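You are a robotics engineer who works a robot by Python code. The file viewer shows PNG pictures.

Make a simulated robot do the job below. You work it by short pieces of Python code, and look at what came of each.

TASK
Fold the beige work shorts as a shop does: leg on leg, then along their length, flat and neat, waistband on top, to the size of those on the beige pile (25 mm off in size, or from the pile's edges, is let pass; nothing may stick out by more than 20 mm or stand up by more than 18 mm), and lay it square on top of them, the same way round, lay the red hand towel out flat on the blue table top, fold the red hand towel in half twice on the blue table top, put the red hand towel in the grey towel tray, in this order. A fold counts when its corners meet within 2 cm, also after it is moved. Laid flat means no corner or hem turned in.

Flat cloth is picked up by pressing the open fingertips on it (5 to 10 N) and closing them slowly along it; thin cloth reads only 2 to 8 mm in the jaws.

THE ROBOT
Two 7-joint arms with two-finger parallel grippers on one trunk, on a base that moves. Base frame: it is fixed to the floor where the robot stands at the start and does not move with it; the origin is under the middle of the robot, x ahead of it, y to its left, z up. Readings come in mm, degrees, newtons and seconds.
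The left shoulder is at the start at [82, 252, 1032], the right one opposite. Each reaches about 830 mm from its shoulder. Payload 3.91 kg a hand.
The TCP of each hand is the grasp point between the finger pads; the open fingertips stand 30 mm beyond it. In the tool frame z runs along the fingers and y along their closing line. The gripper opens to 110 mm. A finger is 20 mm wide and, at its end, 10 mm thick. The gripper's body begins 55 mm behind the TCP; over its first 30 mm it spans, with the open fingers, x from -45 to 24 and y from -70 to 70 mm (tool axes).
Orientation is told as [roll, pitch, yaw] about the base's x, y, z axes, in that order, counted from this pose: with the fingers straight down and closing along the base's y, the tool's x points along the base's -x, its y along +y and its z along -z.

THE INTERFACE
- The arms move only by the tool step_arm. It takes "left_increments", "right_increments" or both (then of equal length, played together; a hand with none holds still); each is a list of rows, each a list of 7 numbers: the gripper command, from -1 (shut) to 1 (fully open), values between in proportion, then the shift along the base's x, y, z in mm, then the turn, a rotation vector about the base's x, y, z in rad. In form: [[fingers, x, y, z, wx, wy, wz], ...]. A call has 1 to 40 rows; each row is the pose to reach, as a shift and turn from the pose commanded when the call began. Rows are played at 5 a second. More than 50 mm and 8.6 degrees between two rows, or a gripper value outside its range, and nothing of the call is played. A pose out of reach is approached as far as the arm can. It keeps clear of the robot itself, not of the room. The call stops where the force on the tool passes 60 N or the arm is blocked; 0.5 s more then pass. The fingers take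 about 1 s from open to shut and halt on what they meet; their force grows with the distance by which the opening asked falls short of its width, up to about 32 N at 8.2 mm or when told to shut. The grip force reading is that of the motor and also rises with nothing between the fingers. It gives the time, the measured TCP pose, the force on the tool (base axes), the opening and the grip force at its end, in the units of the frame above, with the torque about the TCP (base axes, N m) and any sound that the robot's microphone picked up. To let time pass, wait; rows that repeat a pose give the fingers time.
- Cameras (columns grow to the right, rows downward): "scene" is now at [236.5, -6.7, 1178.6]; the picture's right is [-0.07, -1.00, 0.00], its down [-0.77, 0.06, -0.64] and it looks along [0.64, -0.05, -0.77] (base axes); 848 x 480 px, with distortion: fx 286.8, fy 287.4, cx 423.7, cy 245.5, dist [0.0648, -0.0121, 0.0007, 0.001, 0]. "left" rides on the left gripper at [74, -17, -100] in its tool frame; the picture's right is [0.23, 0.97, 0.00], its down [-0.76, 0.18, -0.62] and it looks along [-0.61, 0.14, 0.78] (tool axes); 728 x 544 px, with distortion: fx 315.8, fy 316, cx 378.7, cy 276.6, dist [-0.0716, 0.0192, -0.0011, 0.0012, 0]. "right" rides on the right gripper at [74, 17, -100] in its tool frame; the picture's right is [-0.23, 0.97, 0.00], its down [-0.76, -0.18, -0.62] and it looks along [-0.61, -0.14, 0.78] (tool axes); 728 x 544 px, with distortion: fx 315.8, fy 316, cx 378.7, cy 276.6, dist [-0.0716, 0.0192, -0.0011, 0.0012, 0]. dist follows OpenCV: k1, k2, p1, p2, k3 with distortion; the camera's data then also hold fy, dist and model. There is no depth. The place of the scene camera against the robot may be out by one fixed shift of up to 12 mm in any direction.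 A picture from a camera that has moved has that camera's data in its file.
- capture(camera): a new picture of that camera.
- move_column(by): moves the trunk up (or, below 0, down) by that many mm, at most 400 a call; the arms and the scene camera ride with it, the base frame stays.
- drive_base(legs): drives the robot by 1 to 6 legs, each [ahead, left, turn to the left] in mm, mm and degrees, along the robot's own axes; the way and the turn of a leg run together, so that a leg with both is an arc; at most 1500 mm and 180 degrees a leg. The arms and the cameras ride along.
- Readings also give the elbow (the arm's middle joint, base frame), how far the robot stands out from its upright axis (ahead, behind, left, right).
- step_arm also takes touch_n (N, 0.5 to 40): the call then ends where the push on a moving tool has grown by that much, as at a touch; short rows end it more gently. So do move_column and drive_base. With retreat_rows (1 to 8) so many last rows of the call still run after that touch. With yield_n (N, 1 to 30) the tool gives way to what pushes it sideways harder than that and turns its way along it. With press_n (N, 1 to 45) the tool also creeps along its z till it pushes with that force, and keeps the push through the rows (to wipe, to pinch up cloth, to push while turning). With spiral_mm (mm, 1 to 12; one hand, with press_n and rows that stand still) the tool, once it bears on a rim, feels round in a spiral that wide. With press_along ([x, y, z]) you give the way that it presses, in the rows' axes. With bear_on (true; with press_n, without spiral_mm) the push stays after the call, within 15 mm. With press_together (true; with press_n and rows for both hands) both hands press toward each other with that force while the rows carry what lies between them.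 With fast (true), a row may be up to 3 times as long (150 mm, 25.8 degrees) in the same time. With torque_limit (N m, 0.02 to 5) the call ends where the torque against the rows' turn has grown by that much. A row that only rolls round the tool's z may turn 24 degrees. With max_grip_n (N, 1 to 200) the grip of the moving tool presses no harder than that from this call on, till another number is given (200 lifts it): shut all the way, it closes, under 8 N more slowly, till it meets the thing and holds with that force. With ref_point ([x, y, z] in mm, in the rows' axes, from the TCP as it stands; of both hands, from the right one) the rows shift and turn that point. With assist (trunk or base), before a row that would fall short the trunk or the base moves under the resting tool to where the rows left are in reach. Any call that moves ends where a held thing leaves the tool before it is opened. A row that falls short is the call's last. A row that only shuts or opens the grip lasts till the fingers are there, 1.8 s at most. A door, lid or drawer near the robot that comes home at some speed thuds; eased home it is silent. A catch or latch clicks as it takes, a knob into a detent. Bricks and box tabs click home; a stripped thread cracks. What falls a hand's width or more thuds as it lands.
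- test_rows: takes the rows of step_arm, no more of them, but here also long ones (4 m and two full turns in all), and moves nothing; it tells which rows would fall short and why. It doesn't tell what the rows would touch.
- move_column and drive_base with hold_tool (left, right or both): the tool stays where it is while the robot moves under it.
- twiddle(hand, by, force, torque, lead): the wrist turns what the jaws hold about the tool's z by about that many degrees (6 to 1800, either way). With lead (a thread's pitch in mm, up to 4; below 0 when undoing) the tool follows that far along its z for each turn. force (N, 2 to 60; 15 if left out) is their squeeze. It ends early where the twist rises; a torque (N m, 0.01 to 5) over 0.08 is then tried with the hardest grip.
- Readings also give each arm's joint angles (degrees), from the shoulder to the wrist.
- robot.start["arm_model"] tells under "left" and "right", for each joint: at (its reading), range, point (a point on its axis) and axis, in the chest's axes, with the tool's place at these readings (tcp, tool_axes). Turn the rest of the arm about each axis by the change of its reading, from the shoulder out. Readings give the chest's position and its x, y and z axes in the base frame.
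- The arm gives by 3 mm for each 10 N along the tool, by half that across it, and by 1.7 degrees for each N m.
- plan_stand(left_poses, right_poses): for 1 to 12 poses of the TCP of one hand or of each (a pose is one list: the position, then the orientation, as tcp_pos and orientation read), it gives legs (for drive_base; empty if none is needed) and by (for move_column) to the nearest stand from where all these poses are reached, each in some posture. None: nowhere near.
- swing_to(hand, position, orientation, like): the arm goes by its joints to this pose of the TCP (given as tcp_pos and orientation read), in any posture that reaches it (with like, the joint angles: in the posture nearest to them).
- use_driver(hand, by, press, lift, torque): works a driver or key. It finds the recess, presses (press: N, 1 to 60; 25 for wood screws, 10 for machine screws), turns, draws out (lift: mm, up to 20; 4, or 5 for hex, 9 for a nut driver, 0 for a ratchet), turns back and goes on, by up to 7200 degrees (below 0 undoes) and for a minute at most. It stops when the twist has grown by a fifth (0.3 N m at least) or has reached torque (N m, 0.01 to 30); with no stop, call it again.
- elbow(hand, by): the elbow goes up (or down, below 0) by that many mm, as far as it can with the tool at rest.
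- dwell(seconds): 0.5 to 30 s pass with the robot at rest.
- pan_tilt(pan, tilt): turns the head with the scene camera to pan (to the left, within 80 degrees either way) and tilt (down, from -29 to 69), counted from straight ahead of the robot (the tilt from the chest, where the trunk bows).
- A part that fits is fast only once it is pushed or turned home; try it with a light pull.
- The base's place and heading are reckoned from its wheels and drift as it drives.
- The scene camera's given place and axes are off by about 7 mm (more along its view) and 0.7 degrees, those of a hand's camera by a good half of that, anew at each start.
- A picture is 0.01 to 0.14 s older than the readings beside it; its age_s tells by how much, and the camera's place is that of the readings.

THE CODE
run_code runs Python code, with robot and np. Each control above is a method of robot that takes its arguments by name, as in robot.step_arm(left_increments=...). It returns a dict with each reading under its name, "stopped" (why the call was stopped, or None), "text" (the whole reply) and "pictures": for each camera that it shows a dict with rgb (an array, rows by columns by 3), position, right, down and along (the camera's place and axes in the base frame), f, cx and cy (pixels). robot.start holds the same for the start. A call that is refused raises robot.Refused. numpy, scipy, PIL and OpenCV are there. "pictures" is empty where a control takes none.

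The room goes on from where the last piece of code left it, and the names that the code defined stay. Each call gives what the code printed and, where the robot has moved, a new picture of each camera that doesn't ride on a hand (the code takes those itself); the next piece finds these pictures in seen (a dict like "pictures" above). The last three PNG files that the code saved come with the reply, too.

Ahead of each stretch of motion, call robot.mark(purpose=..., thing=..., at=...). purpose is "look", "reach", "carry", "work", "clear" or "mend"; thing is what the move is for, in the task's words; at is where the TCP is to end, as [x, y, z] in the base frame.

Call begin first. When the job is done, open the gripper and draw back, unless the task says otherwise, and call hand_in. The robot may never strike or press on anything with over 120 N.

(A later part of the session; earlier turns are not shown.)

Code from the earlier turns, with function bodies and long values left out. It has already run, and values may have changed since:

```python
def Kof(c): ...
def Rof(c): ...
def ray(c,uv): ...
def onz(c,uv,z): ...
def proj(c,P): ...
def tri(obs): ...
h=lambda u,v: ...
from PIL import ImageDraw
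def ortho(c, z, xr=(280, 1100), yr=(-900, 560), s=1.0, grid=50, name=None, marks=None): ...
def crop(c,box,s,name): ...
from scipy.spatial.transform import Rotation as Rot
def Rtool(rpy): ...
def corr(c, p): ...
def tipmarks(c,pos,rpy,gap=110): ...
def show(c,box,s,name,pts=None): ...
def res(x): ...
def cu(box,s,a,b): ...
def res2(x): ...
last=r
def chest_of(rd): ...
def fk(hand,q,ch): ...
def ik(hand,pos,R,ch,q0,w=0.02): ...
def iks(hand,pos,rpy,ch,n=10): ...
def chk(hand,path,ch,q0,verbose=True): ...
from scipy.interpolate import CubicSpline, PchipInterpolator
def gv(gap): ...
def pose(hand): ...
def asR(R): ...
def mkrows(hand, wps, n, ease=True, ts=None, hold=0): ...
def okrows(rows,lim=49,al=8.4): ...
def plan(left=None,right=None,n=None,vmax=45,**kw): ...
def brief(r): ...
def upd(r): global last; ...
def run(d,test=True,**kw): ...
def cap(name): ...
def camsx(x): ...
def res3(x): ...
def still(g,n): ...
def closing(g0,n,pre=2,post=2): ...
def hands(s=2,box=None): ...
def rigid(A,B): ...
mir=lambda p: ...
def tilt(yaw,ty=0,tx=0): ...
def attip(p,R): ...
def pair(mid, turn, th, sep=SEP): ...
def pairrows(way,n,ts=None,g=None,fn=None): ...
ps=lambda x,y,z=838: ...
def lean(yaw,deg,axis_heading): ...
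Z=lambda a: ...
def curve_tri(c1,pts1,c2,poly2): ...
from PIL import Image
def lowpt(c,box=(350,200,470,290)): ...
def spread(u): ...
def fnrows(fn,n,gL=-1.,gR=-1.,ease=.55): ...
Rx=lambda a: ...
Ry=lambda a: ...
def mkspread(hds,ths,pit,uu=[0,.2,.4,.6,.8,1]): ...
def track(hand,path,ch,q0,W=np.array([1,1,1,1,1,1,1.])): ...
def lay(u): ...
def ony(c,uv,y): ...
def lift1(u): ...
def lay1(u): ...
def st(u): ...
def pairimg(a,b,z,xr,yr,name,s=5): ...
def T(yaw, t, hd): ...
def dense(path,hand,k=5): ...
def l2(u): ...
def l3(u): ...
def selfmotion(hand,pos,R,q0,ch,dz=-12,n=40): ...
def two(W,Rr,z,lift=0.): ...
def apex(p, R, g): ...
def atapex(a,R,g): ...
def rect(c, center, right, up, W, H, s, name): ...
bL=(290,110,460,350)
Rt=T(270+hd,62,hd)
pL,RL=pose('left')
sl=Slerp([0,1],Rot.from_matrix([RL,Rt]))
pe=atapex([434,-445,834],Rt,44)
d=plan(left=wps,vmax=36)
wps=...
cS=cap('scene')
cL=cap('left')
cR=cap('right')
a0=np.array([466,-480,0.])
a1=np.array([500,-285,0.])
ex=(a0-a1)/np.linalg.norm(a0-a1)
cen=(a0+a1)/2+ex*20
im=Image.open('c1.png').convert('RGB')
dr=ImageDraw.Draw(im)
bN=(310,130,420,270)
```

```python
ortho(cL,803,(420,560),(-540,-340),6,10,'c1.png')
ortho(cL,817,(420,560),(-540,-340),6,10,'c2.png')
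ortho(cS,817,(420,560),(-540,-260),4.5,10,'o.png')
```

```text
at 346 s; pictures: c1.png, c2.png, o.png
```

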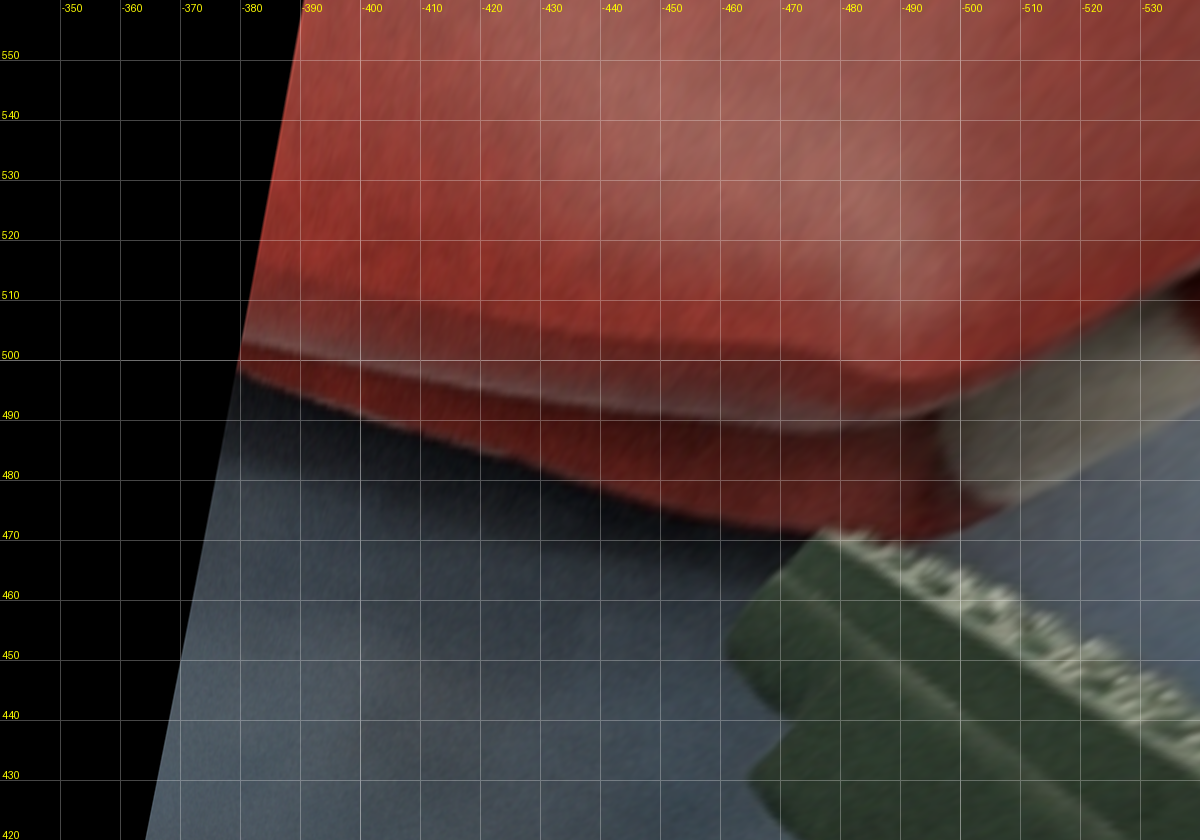

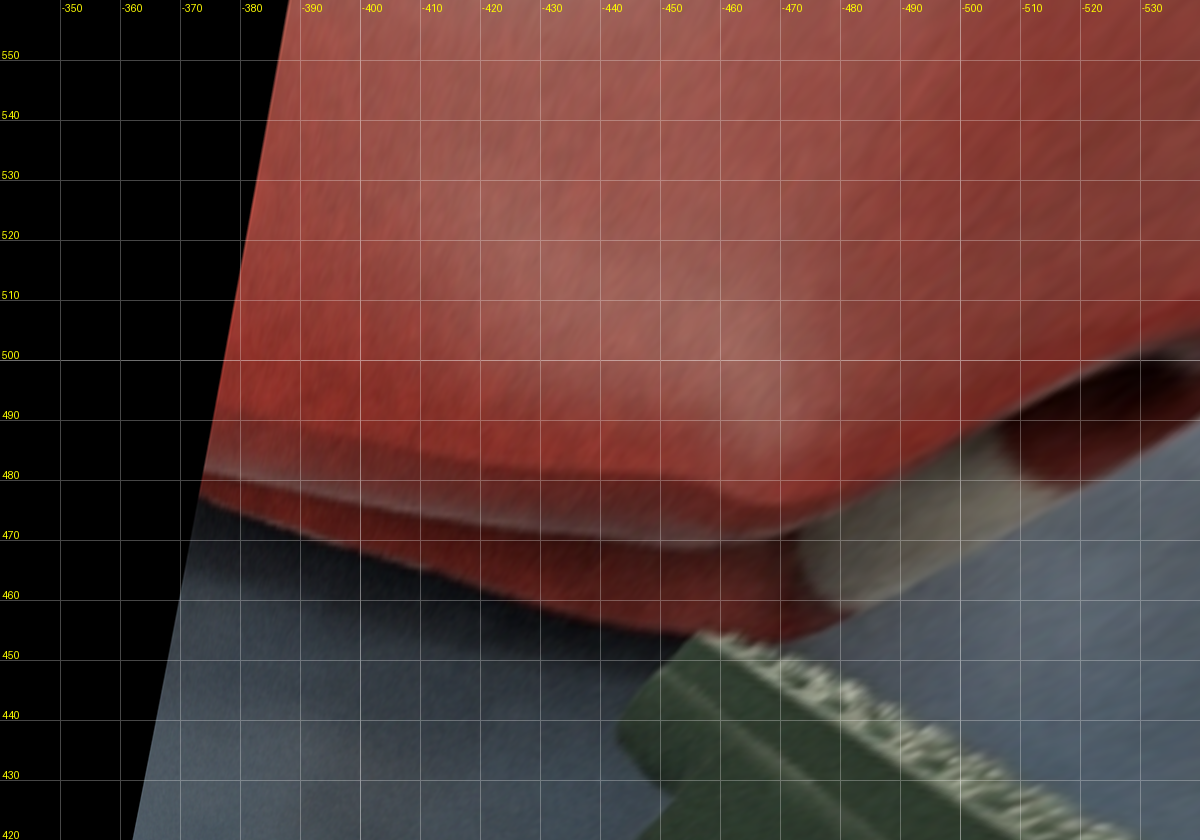

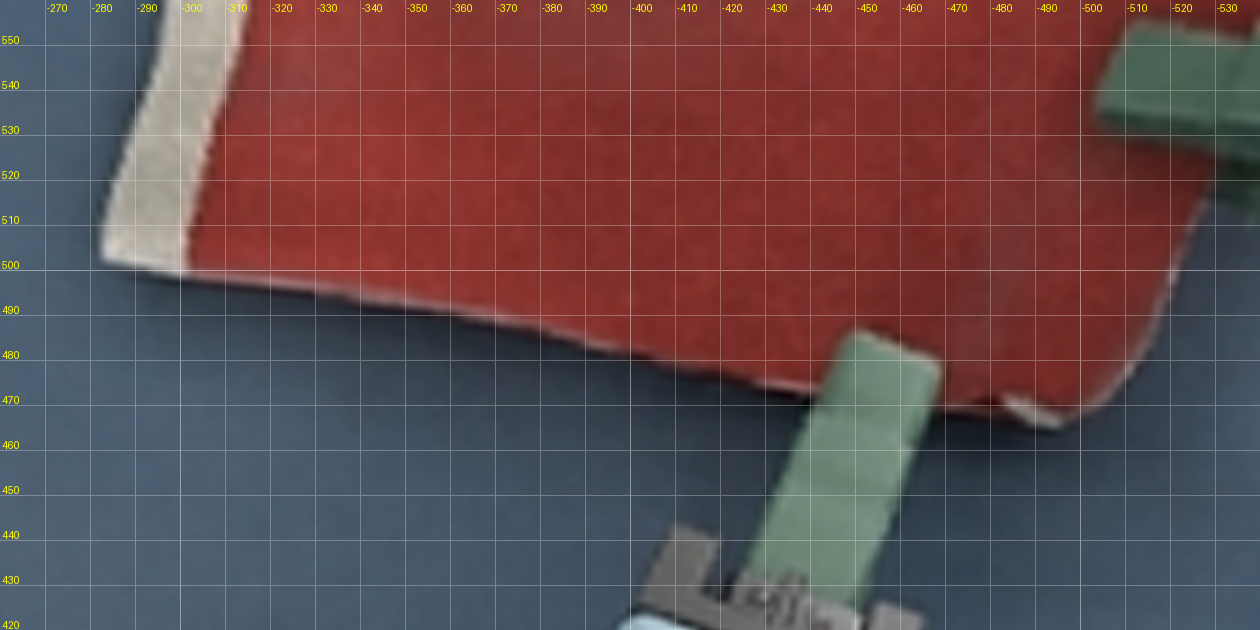

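```python
hd=-18; Rt=T(270+hd,62,hd); u=np.array([np.cos(np.radians(hd)),np.sin(np.radians(hd)),0])
p1=atapex([458,-400,816],Rt,44); p2=atapex([475,-401,811.5],Rt,44)
run(plan(left=[(p1,Rt,gv(44)),(p2,Rt,gv(44))],n=7,hold=1))
cL=cap('left'); pL,RL=pose('left'); print(apex(pL,RL,44))
bN=(270,60,450,300); show(cL,bN,5,'c2.png')
```

```text
t 348.2 stopped None
  left [460.1, -395.6, 845.1] [62.0, -0.2, -108.2] F [-0.7, 0.5, 0.5] gap 44.8 gf 0.1 q [24, 18, -62, 131, -37, -71, -43]
  right [516.2, -532.7, 854.7] [-64.1, -0.3, 155.8] F [-0.2, 0.6, -0.8] gap 7.9 gf 30.3 q [49, 58, -57, 123, 76, -23, -118]
  > left joints allow a turn about the tool's z of: [230.0, -50.0]
[ 475.4 -400.8  811.6]
at 348 s; pictures: scene, c2.png
```

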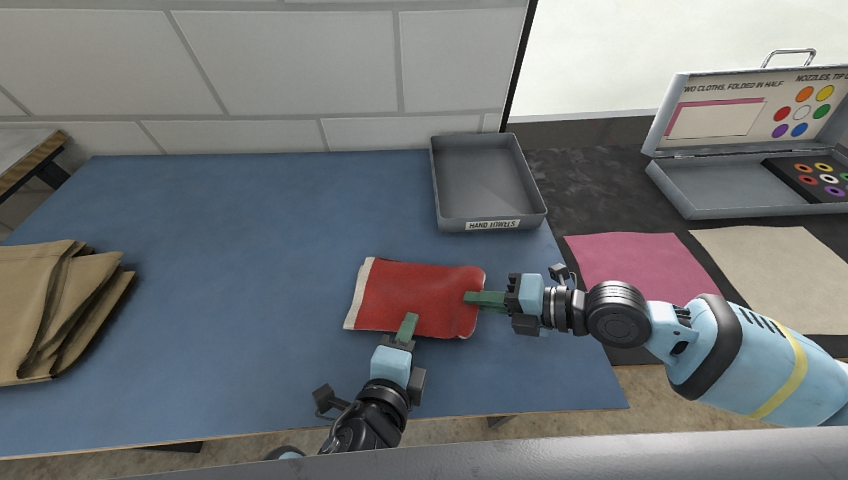

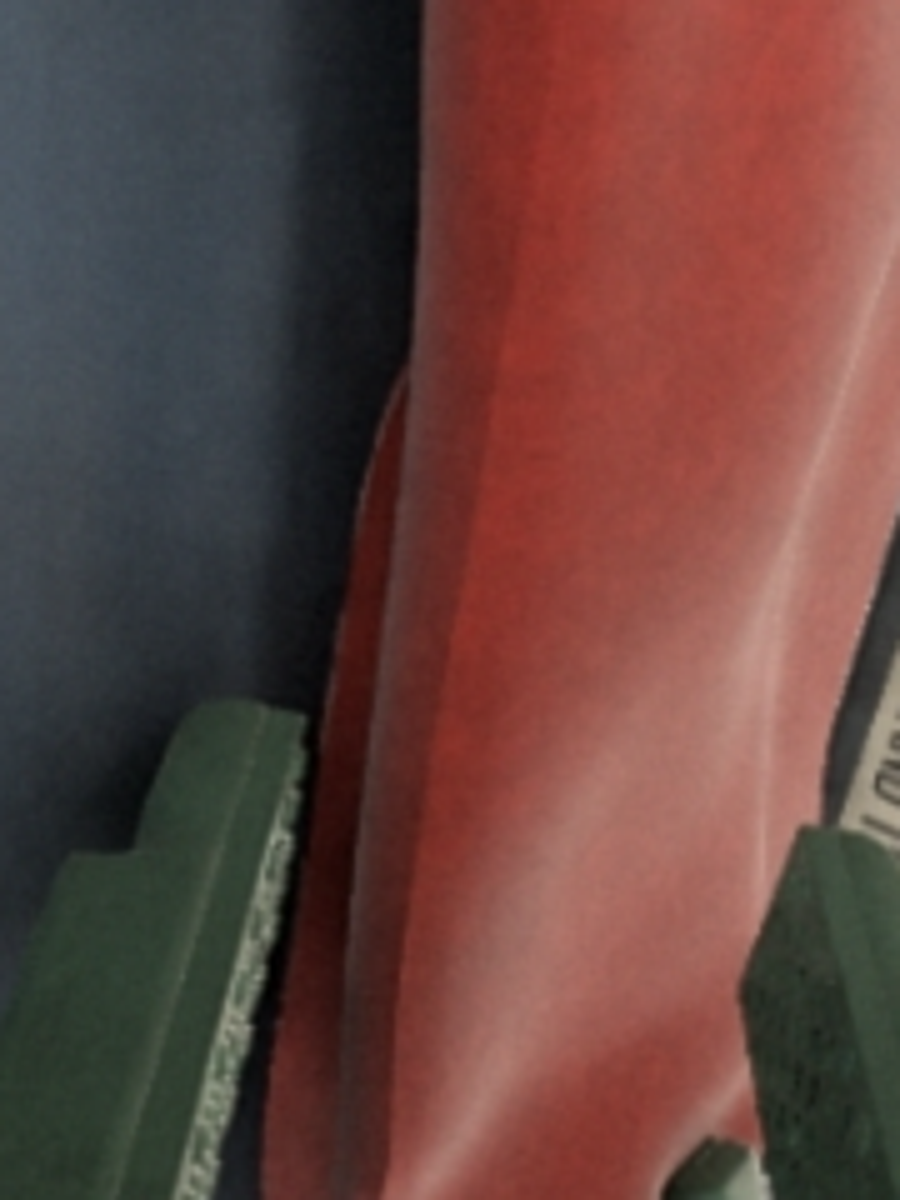

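```python
cS1=cap('scene')
p3=atapex(np.array([475.4,-400.8,811.0])+14*u,Rt,44)
run(plan(left=[(p3,Rt,gv(44))],n=4,hold=1),test=False)
cL=cap('left'); cS=cap('scene'); pL,RL=pose('left'); print(apex(pL,RL,44))
show(cL,bN,5,'c2.png'); ortho(cS,817,(420,680),(-580,-260),4,20,'o.png')
```

```text
t 349.2 stopped None
  left [472.9, -400.0, 843.8] [62.0, -0.1, -107.6] F [-0.7, 0.7, 0.4] gap 44.8 gf 0.0 q [25, 16, -61, 129, -36, -71, -43]
  right [516.1, -532.7, 854.7] [-64.1, -0.3, 155.8] F [-0.2, 0.5, -0.8] gap 7.9 gf 31.1 q [49, 58, -57, 123, 76, -23, -118]
  > left joints allow a turn about the tool's z of: [230.0, -60.0]
[ 488.3 -404.9  810.3]
at 349 s; pictures: scene, c2.png, o.png
```

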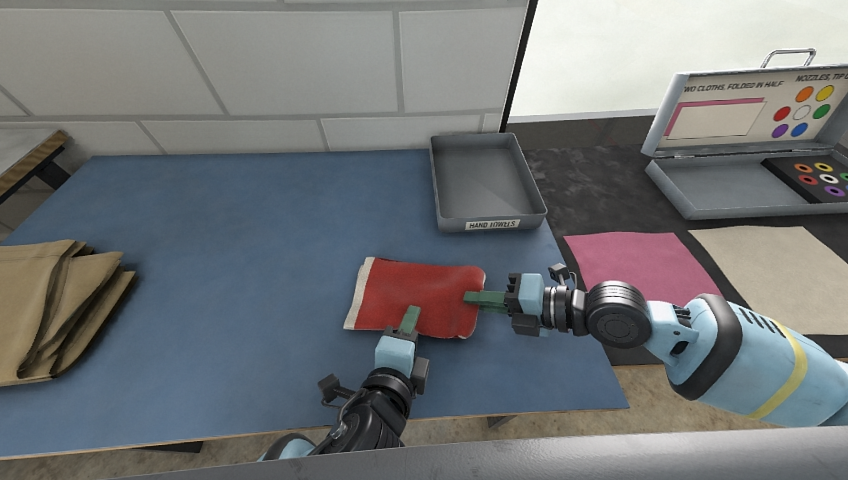

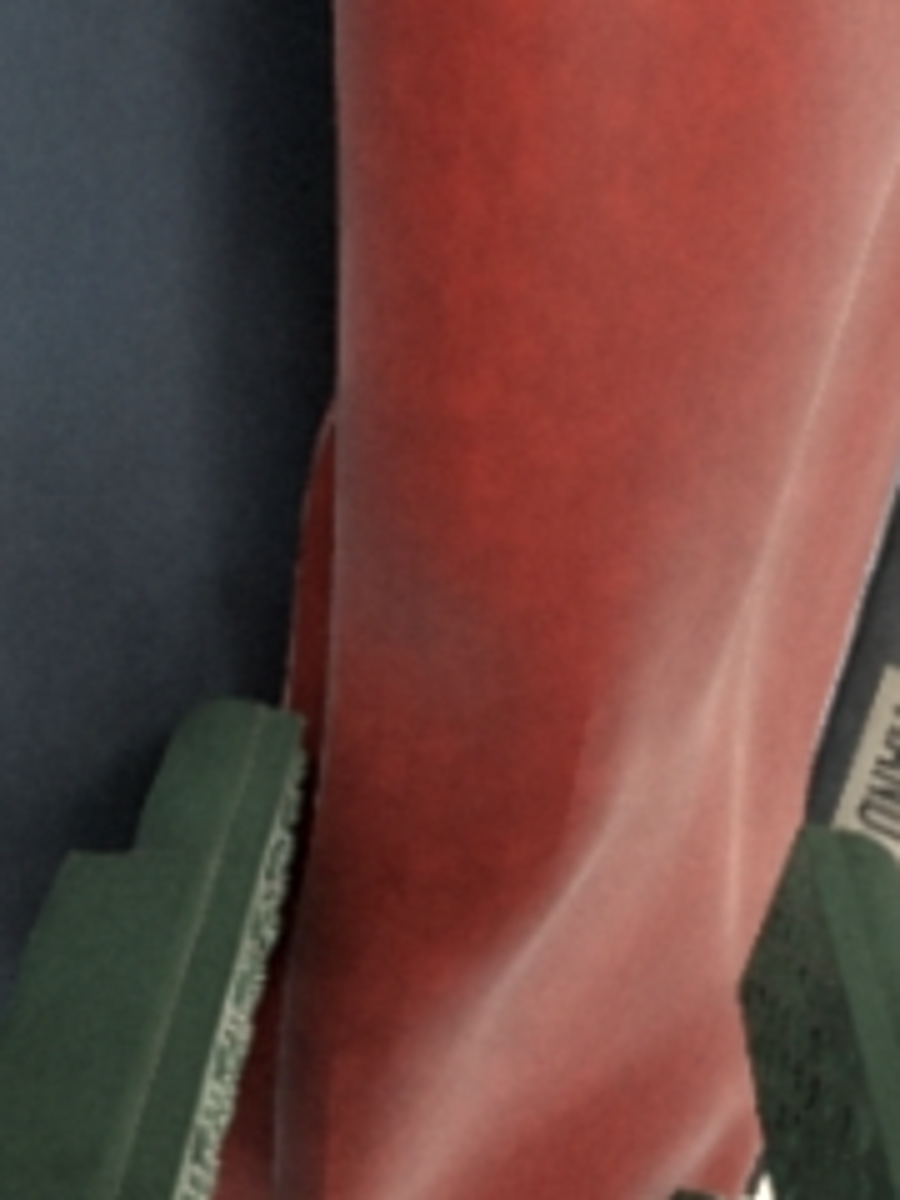

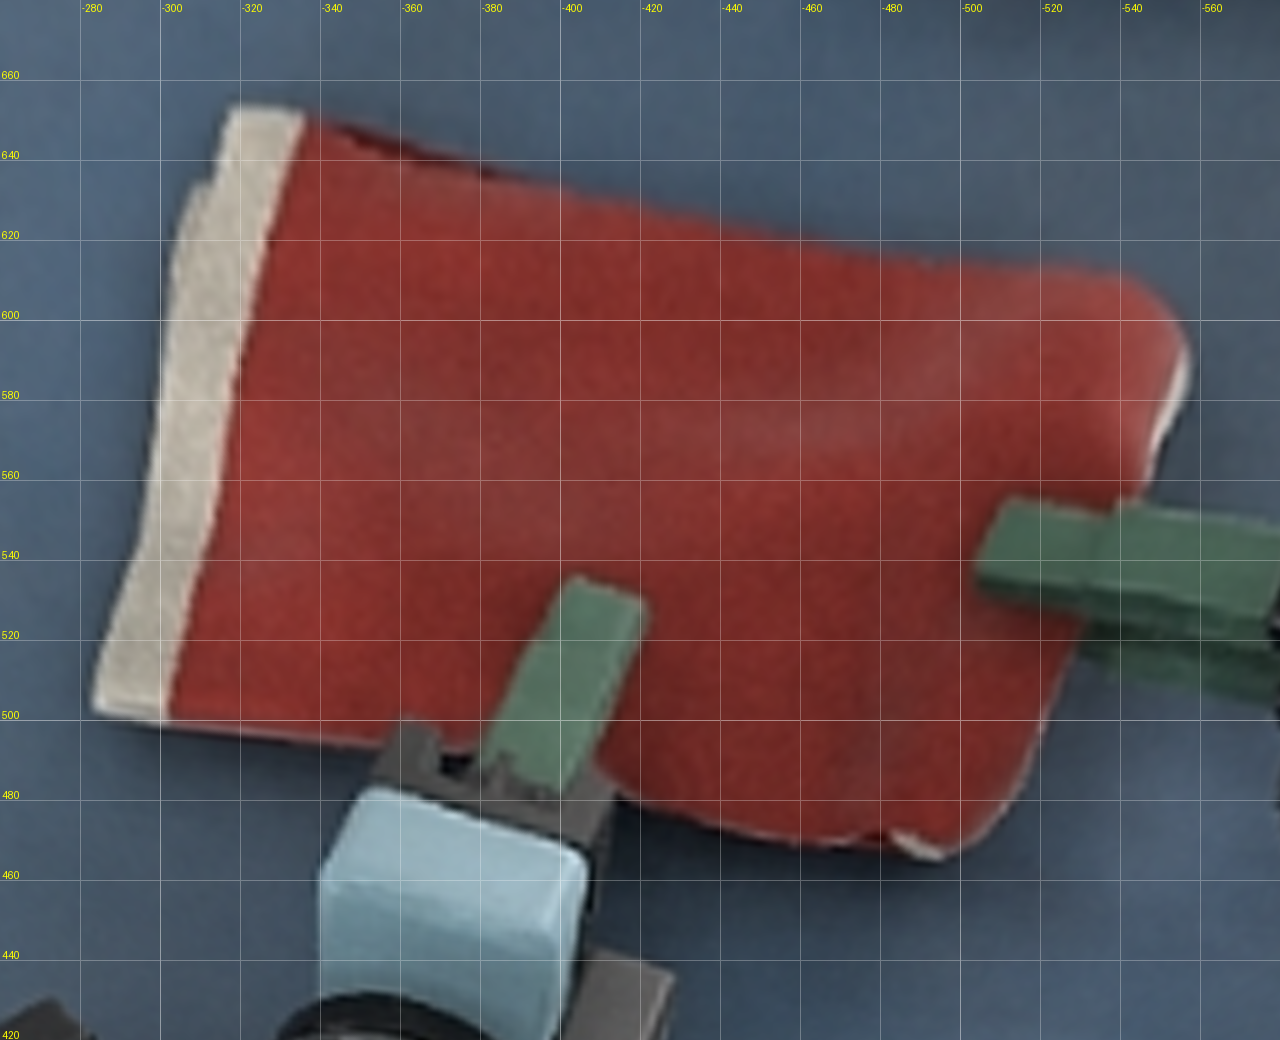

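```python
def apexpath(hand,keys,n,ease=.4):
    # keys: list of (apex, yaw, tilt, heading, gap); returns rows keeping the lower finger's apex on the path
    K=np.array([list(k[0])+list(k[1:]) for k in keys],float)
    dd=[max(np.linalg.norm(K[i+1,:3]-K[i,:3]),2.0*abs(K[i+1,4]-K[i,4]),2.0*abs(K[i+1,5]-K[i,5]),.5*abs(K[i+1,6]-K[i,6]),1) for i in range(len(K)-1)]
    t=np.r_[0,np.cumsum(dd)]; t/=t[-1]; f=PchipInterpolator(t,K)
    uu=np.arange(1,n+1)/n; uu=(1-ease)*uu+ease*(3*uu**2-2*uu**3); p0,Rs0=pose(hand); rows=[]; path=[]
    for x in np.clip(uu,0,1):
        k=f(x); R=T(k[3],k[4],k[5]); p=atapex(k[:3],R,k[6]); path.append((p,R))
        rows.append([gv(k[6])]+list(map(float,p-p0))+list(map(float,Rot.from_matrix(R@Rs0.T).as_rotvec())))
    return {hand+'_increments':rows},path
a0=apex(pL,RL,44)
for tl,hd2 in ((76,-18),(72,-18)):
    keys=[(a0,252,62,-18,44),(a0+[0,0,10],252,66,-18,56),(a0+[2,0,18],270+hd2,tl,hd2,90),([560,-335,828],270+hd2,tl,hd2,90)]
    d,path=apexpath('left',keys,20); print(tl,hd2,robot.test_rows(**d)['text'])
    print(track('left',path,chest_of(last),last['left_joint angles'])[3::4].round())
```

```text
76 -18 every row is in reach
[[ 24.  18. -62. 130. -46. -64. -38.]
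 [ 25.  19. -62. 130. -49. -61. -36.]
 [ 26.  22. -60. 130. -45. -60. -35.]
 [ 28.  26. -56. 130. -40. -58. -34.]
 [ 30.  30. -53. 130. -35. -55. -33.]]
72 -18 every row is in reach
[[ 25.  17. -62. 131. -43. -66. -40.]
 [ 26.  18. -61. 131. -43. -65. -40.]
 [ 28.  21. -59. 131. -39. -64. -40.]
 [ 30.  25. -55. 131. -33. -61. -39.]
 [ 32.  29. -52. 131. -28. -59. -38.]]
at 349 s; pictures: scene
```

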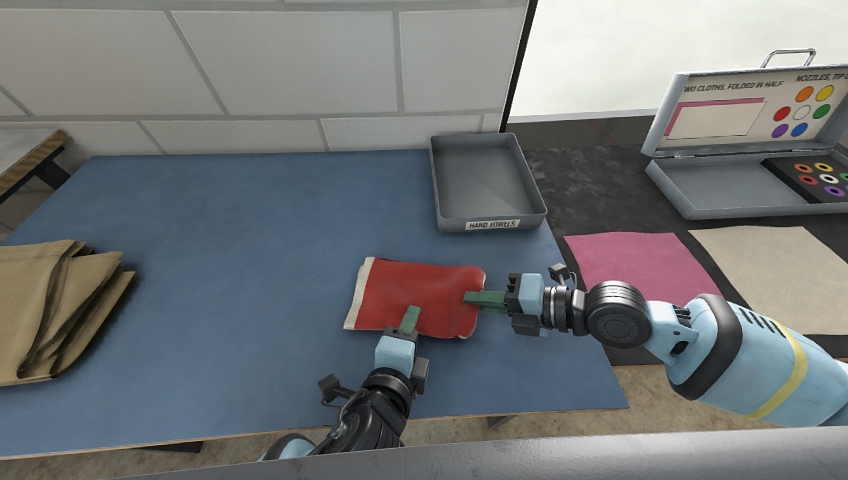

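```python
keys=[(a0,252,62,-18,44),(a0+[1,0,10],252,66,-18,56),(a0+[5,-1,21],252,77,-18,88)]
d,path=apexpath('left',keys,10); d['left_increments']+=[d['left_increments'][-1]]
run(d)
cL=cap('left'); cS=cap('scene'); pL,RL=pose('left'); print(apex(pL,RL,last['left_finger_gap']))
bN=(200,30,450,320); show(cL,bN,4,'c2.png'); ortho(cS,817,(420,680),(-580,-260),4,20,'o.png')
```

```text
t 351.6 stopped None
  left [474.7, -400.3, 882.0] [77.2, 0.1, -108.1] F [-1.0, 0.2, 0.1] gap 88.0 gf 0.1 q [25, 19, -63, 130, -51, -61, -35]
  right [516.1, -532.7, 854.9] [-64.1, -0.3, 155.8] F [0.0, 0.5, -0.8] gap 7.9 gf 31.0 q [49, 58, -57, 123, 76, -23, -118]
  > left joints allow a turn about the tool's z of: [230.0, -70.0]
[ 493.3 -406.3  832.4]
at 352 s; pictures: scene, c2.png, o.png
```

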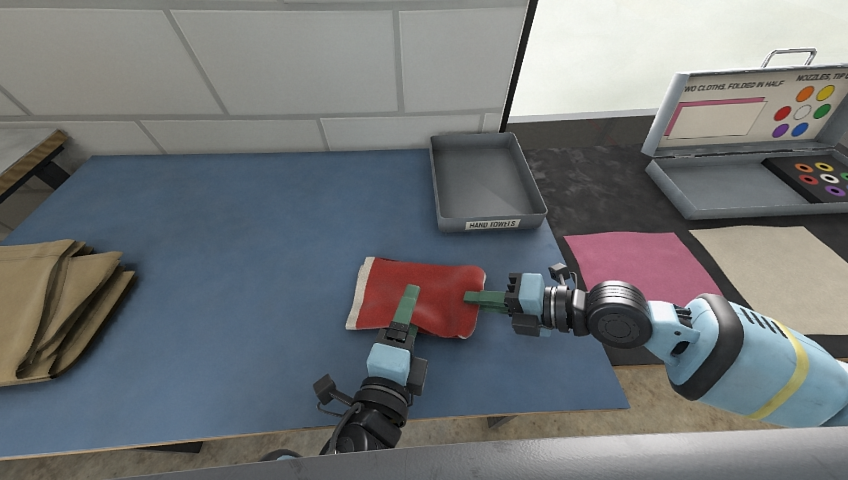

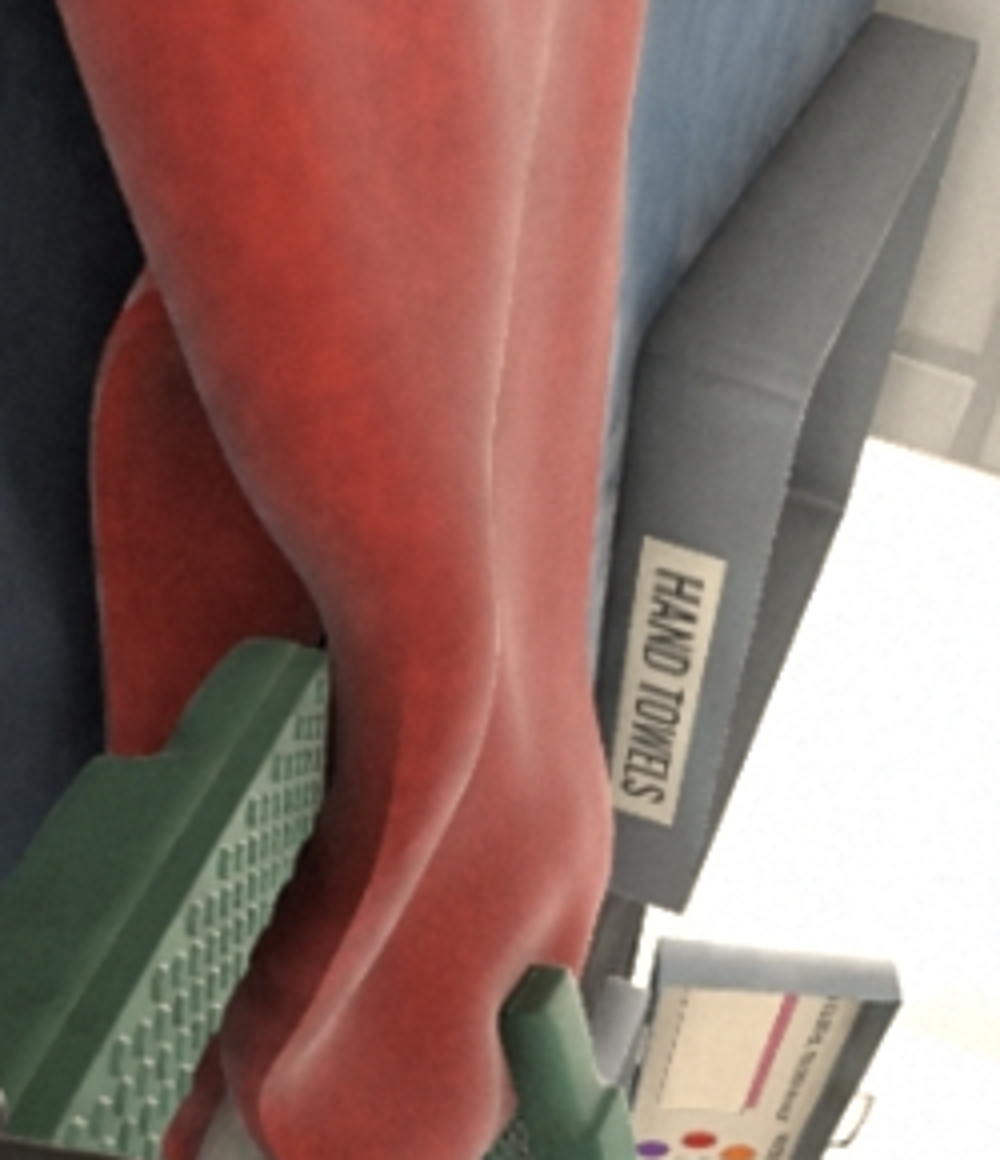

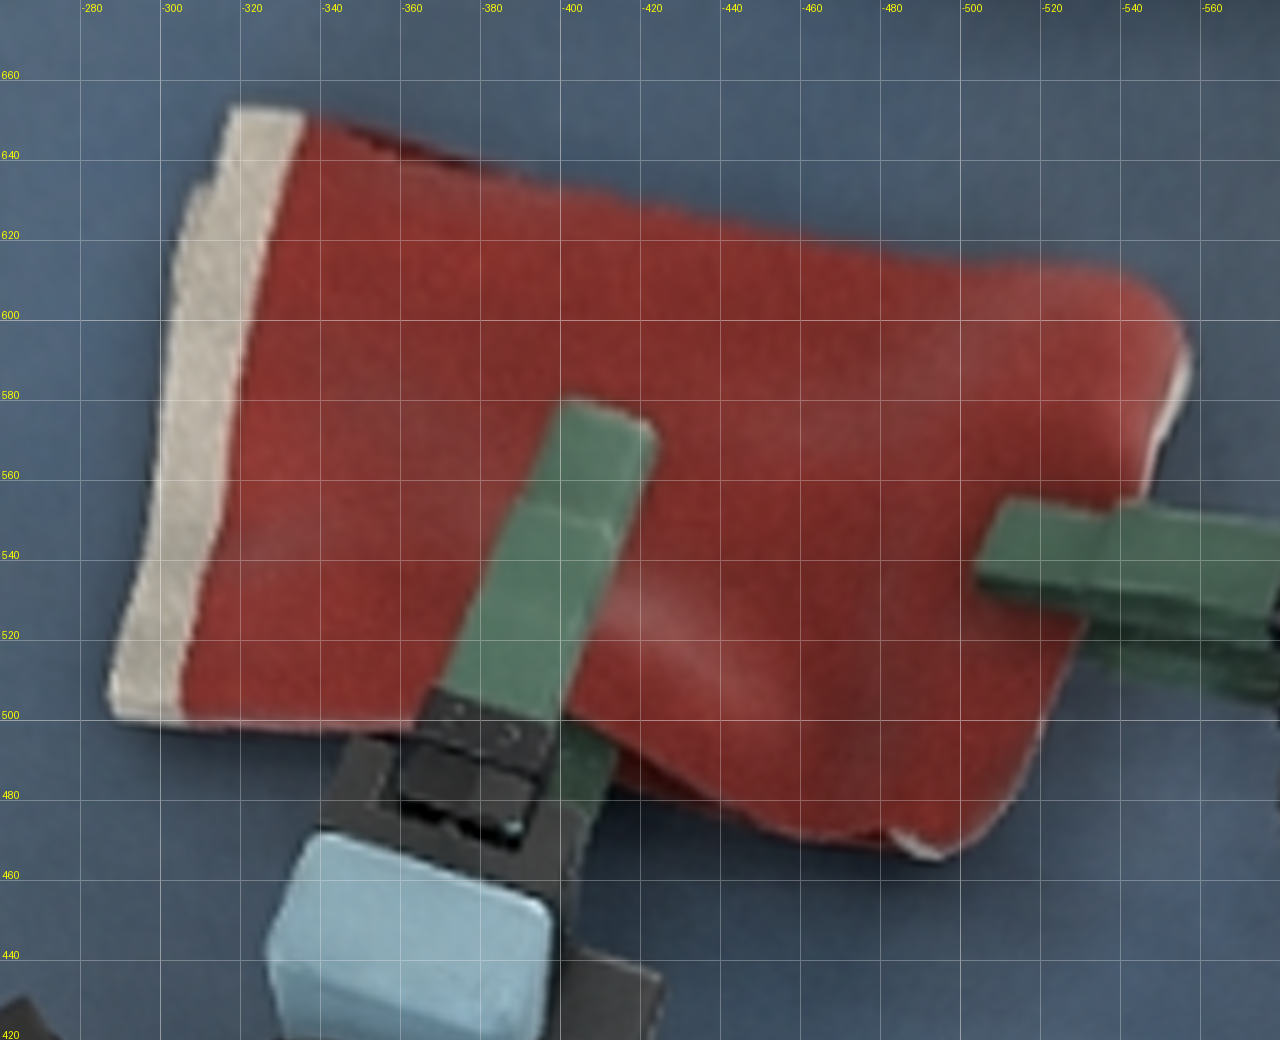

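```python
print(cL['position'])
ortho(cL,803,(420,600),(-540,-300),5,10,'c1.png')
show(cL,(0,0,728,400),2,'c2.png')
```

```text
[ 402.7 -298.1  887.4]
at 352 s; pictures: c1.png, c2.png
```

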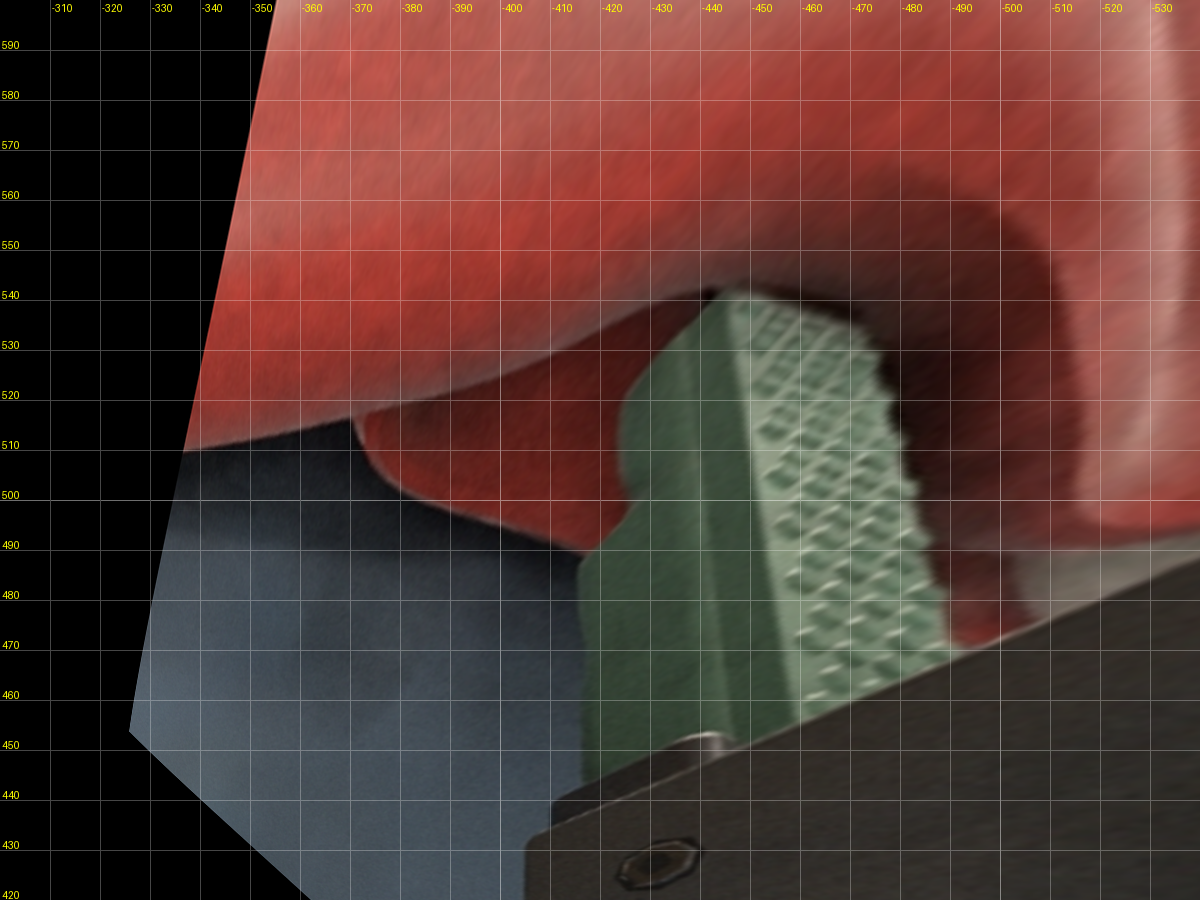

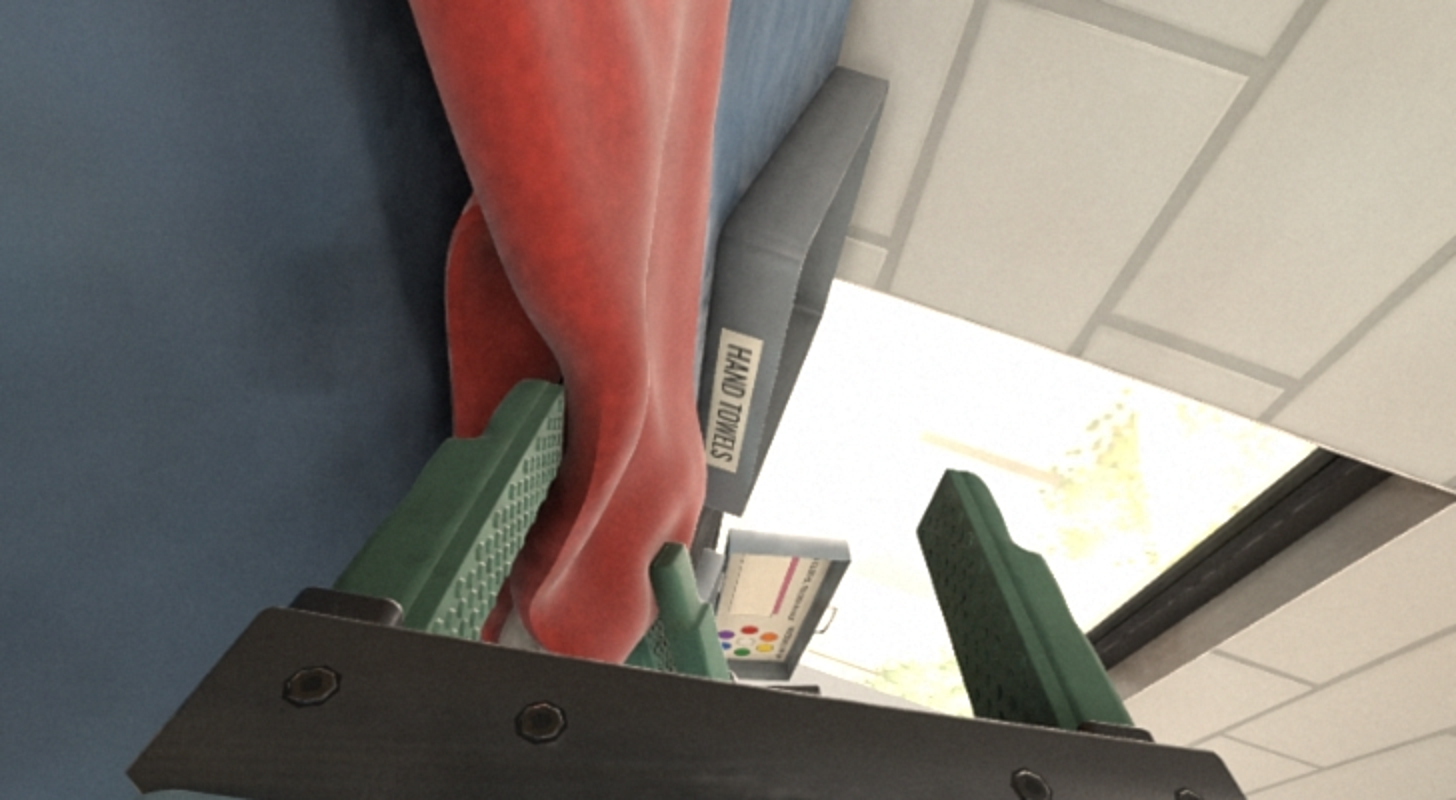

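```python
a0=apex(pL,RL,88)
keys=[(a0,252,77,-18,88),(a0-7*u+[0,0,2],252,77,-18,88),(a0-15*u+[0,0,-1],252,77,-18,88),(a0-18*u+[0,0,-7],252,77,-18,88)]
d,path=apexpath('left',keys,6); d['left_increments']+=[d['left_increments'][-1]]
run(d,test=False)
cL=cap('left'); cS=cap('scene'); pL,RL=pose('left'); print(apex(pL,RL,last['left_finger_gap']))
show(cL,bN,4,'c2.png'); ortho(cS,817,(420,680),(-580,-260),4,20,'o.png')
```

```text
t 353.1 stopped None
  left [457.7, -394.7, 874.8] [77.2, 0.1, -108.2] F [-0.8, 0.3, 0.4] gap 88.0 gf 0.1 q [22, 20, -64, 130, -54, -60, -33]
  right [516.0, -532.7, 854.7] [-64.1, -0.3, 155.8] F [-0.1, 0.4, -0.8] gap 7.9 gf 30.8 q [49, 58, -57, 123, 76, -23, -118]
  > left joints allow a turn about the tool's z of: [200.0, -60.0]
[ 476.3 -400.7  825.2]
at 353 s; pictures: scene, c2.png, o.png
```

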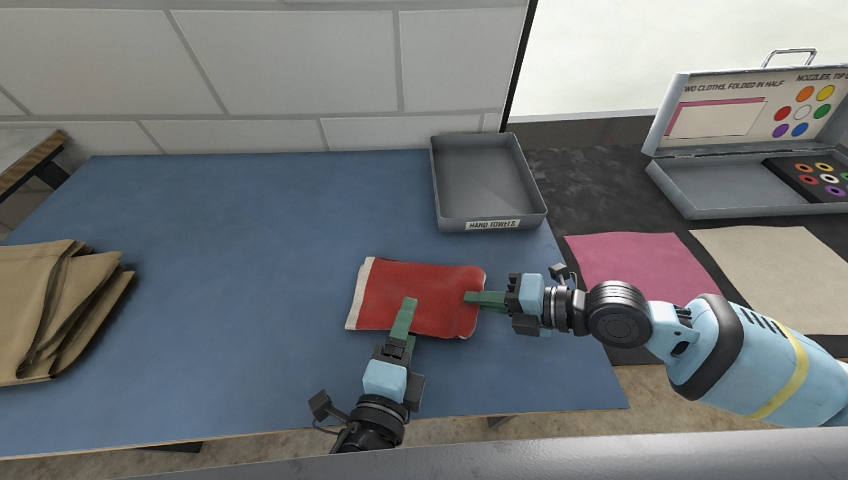

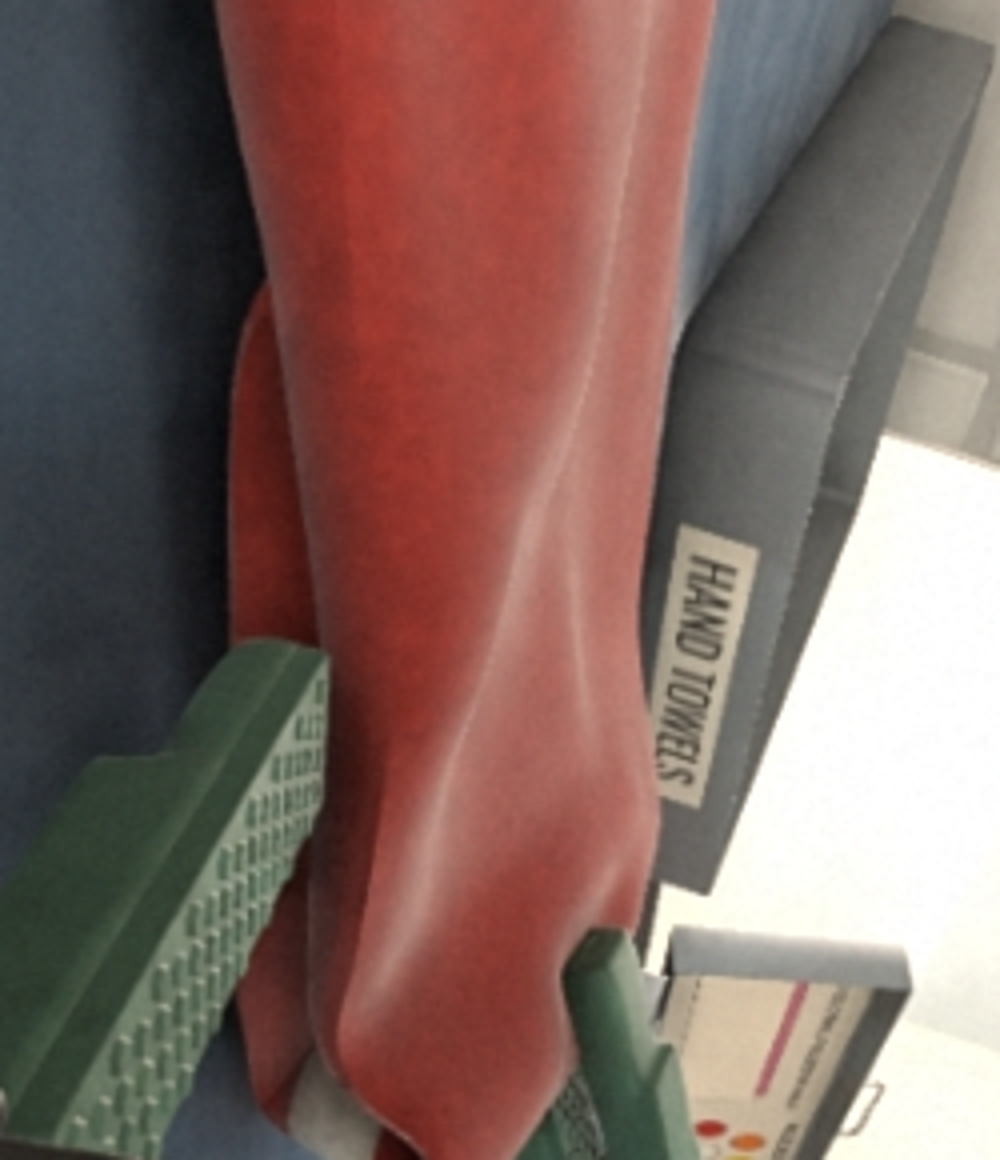

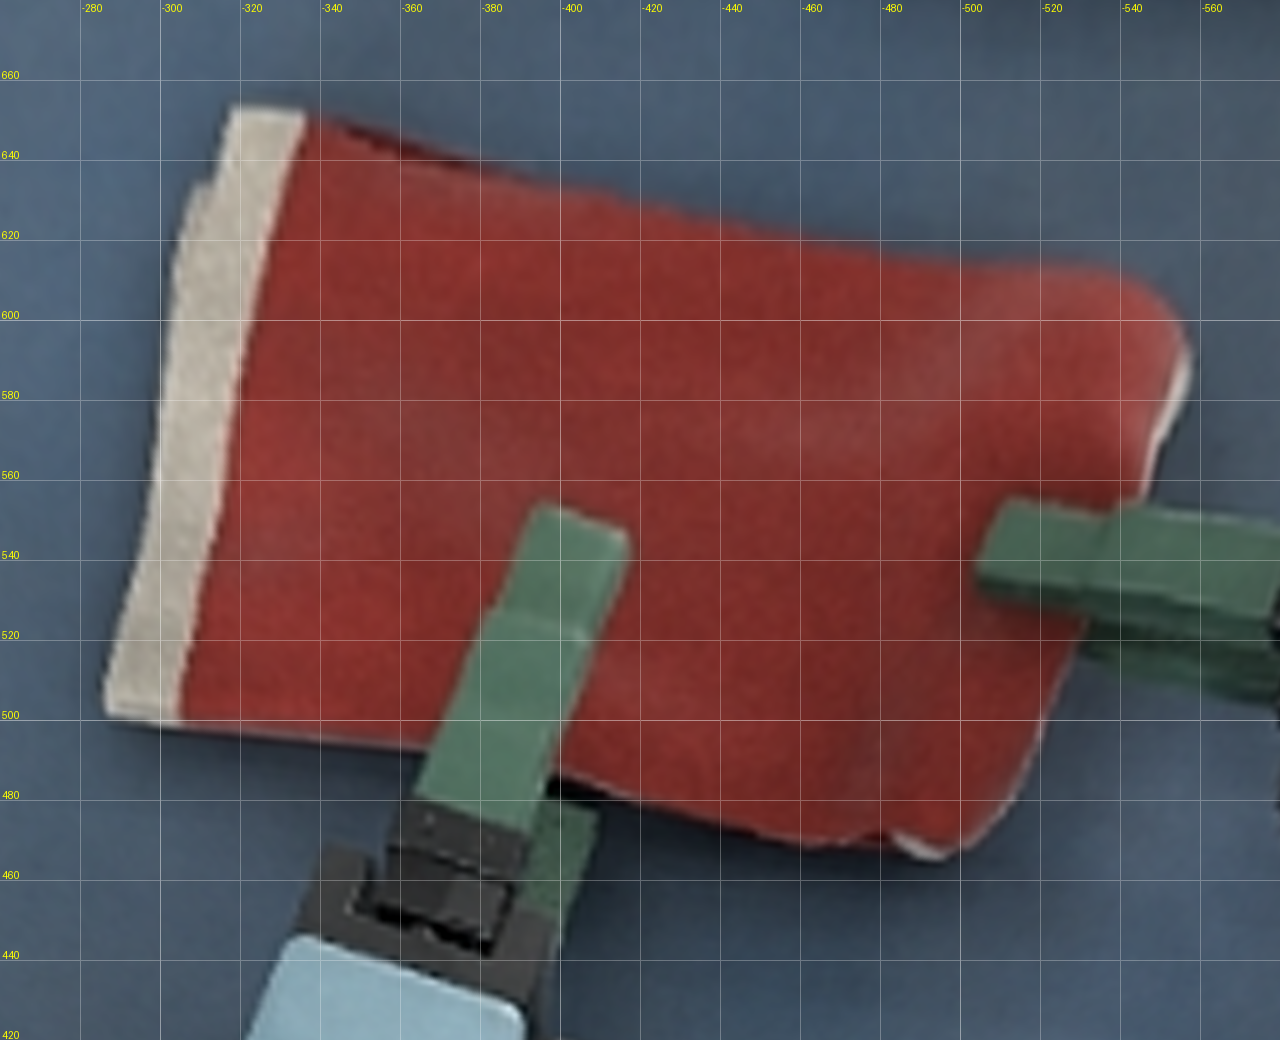

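```python
a0=apex(pL,RL,88)
keys=[(a0,252,77,-18,88),([475,-400,816],252,77,-18,88),([480,-401.5,813.5],252,77,-18,88),([493,-405,814],252,77,-18,88)]
d,path=apexpath('left',keys,8); d['left_increments']+=[d['left_increments'][-1]]
run(d,test=False)
cL=cap('left'); cS=cap('scene'); pL,RL=pose('left'); print(apex(pL,RL,last['left_finger_gap']))
show(cL,bN,4,'c2.png'); ortho(cS,817,(420,680),(-580,-260),4,20,'o.png')
```

```text
t 355.1 stopped None
  left [474.9, -399.1, 863.2] [76.7, 0.0, -107.7] F [-1.0, 0.3, 0.1] gap 88.0 gf 0.0 q [23, 19, -63, 127, -53, -59, -32]
  right [516.1, -532.7, 854.7] [-64.1, -0.3, 155.8] F [-0.1, 0.4, -0.8] gap 7.9 gf 30.8 q [49, 58, -57, 123, 76, -23, -118]
  > left joints allow a turn about the tool's z of: [220.0, -70.0]
[ 493.1 -404.9  813.5]
at 355 s; pictures: scene, c2.png, o.png
```

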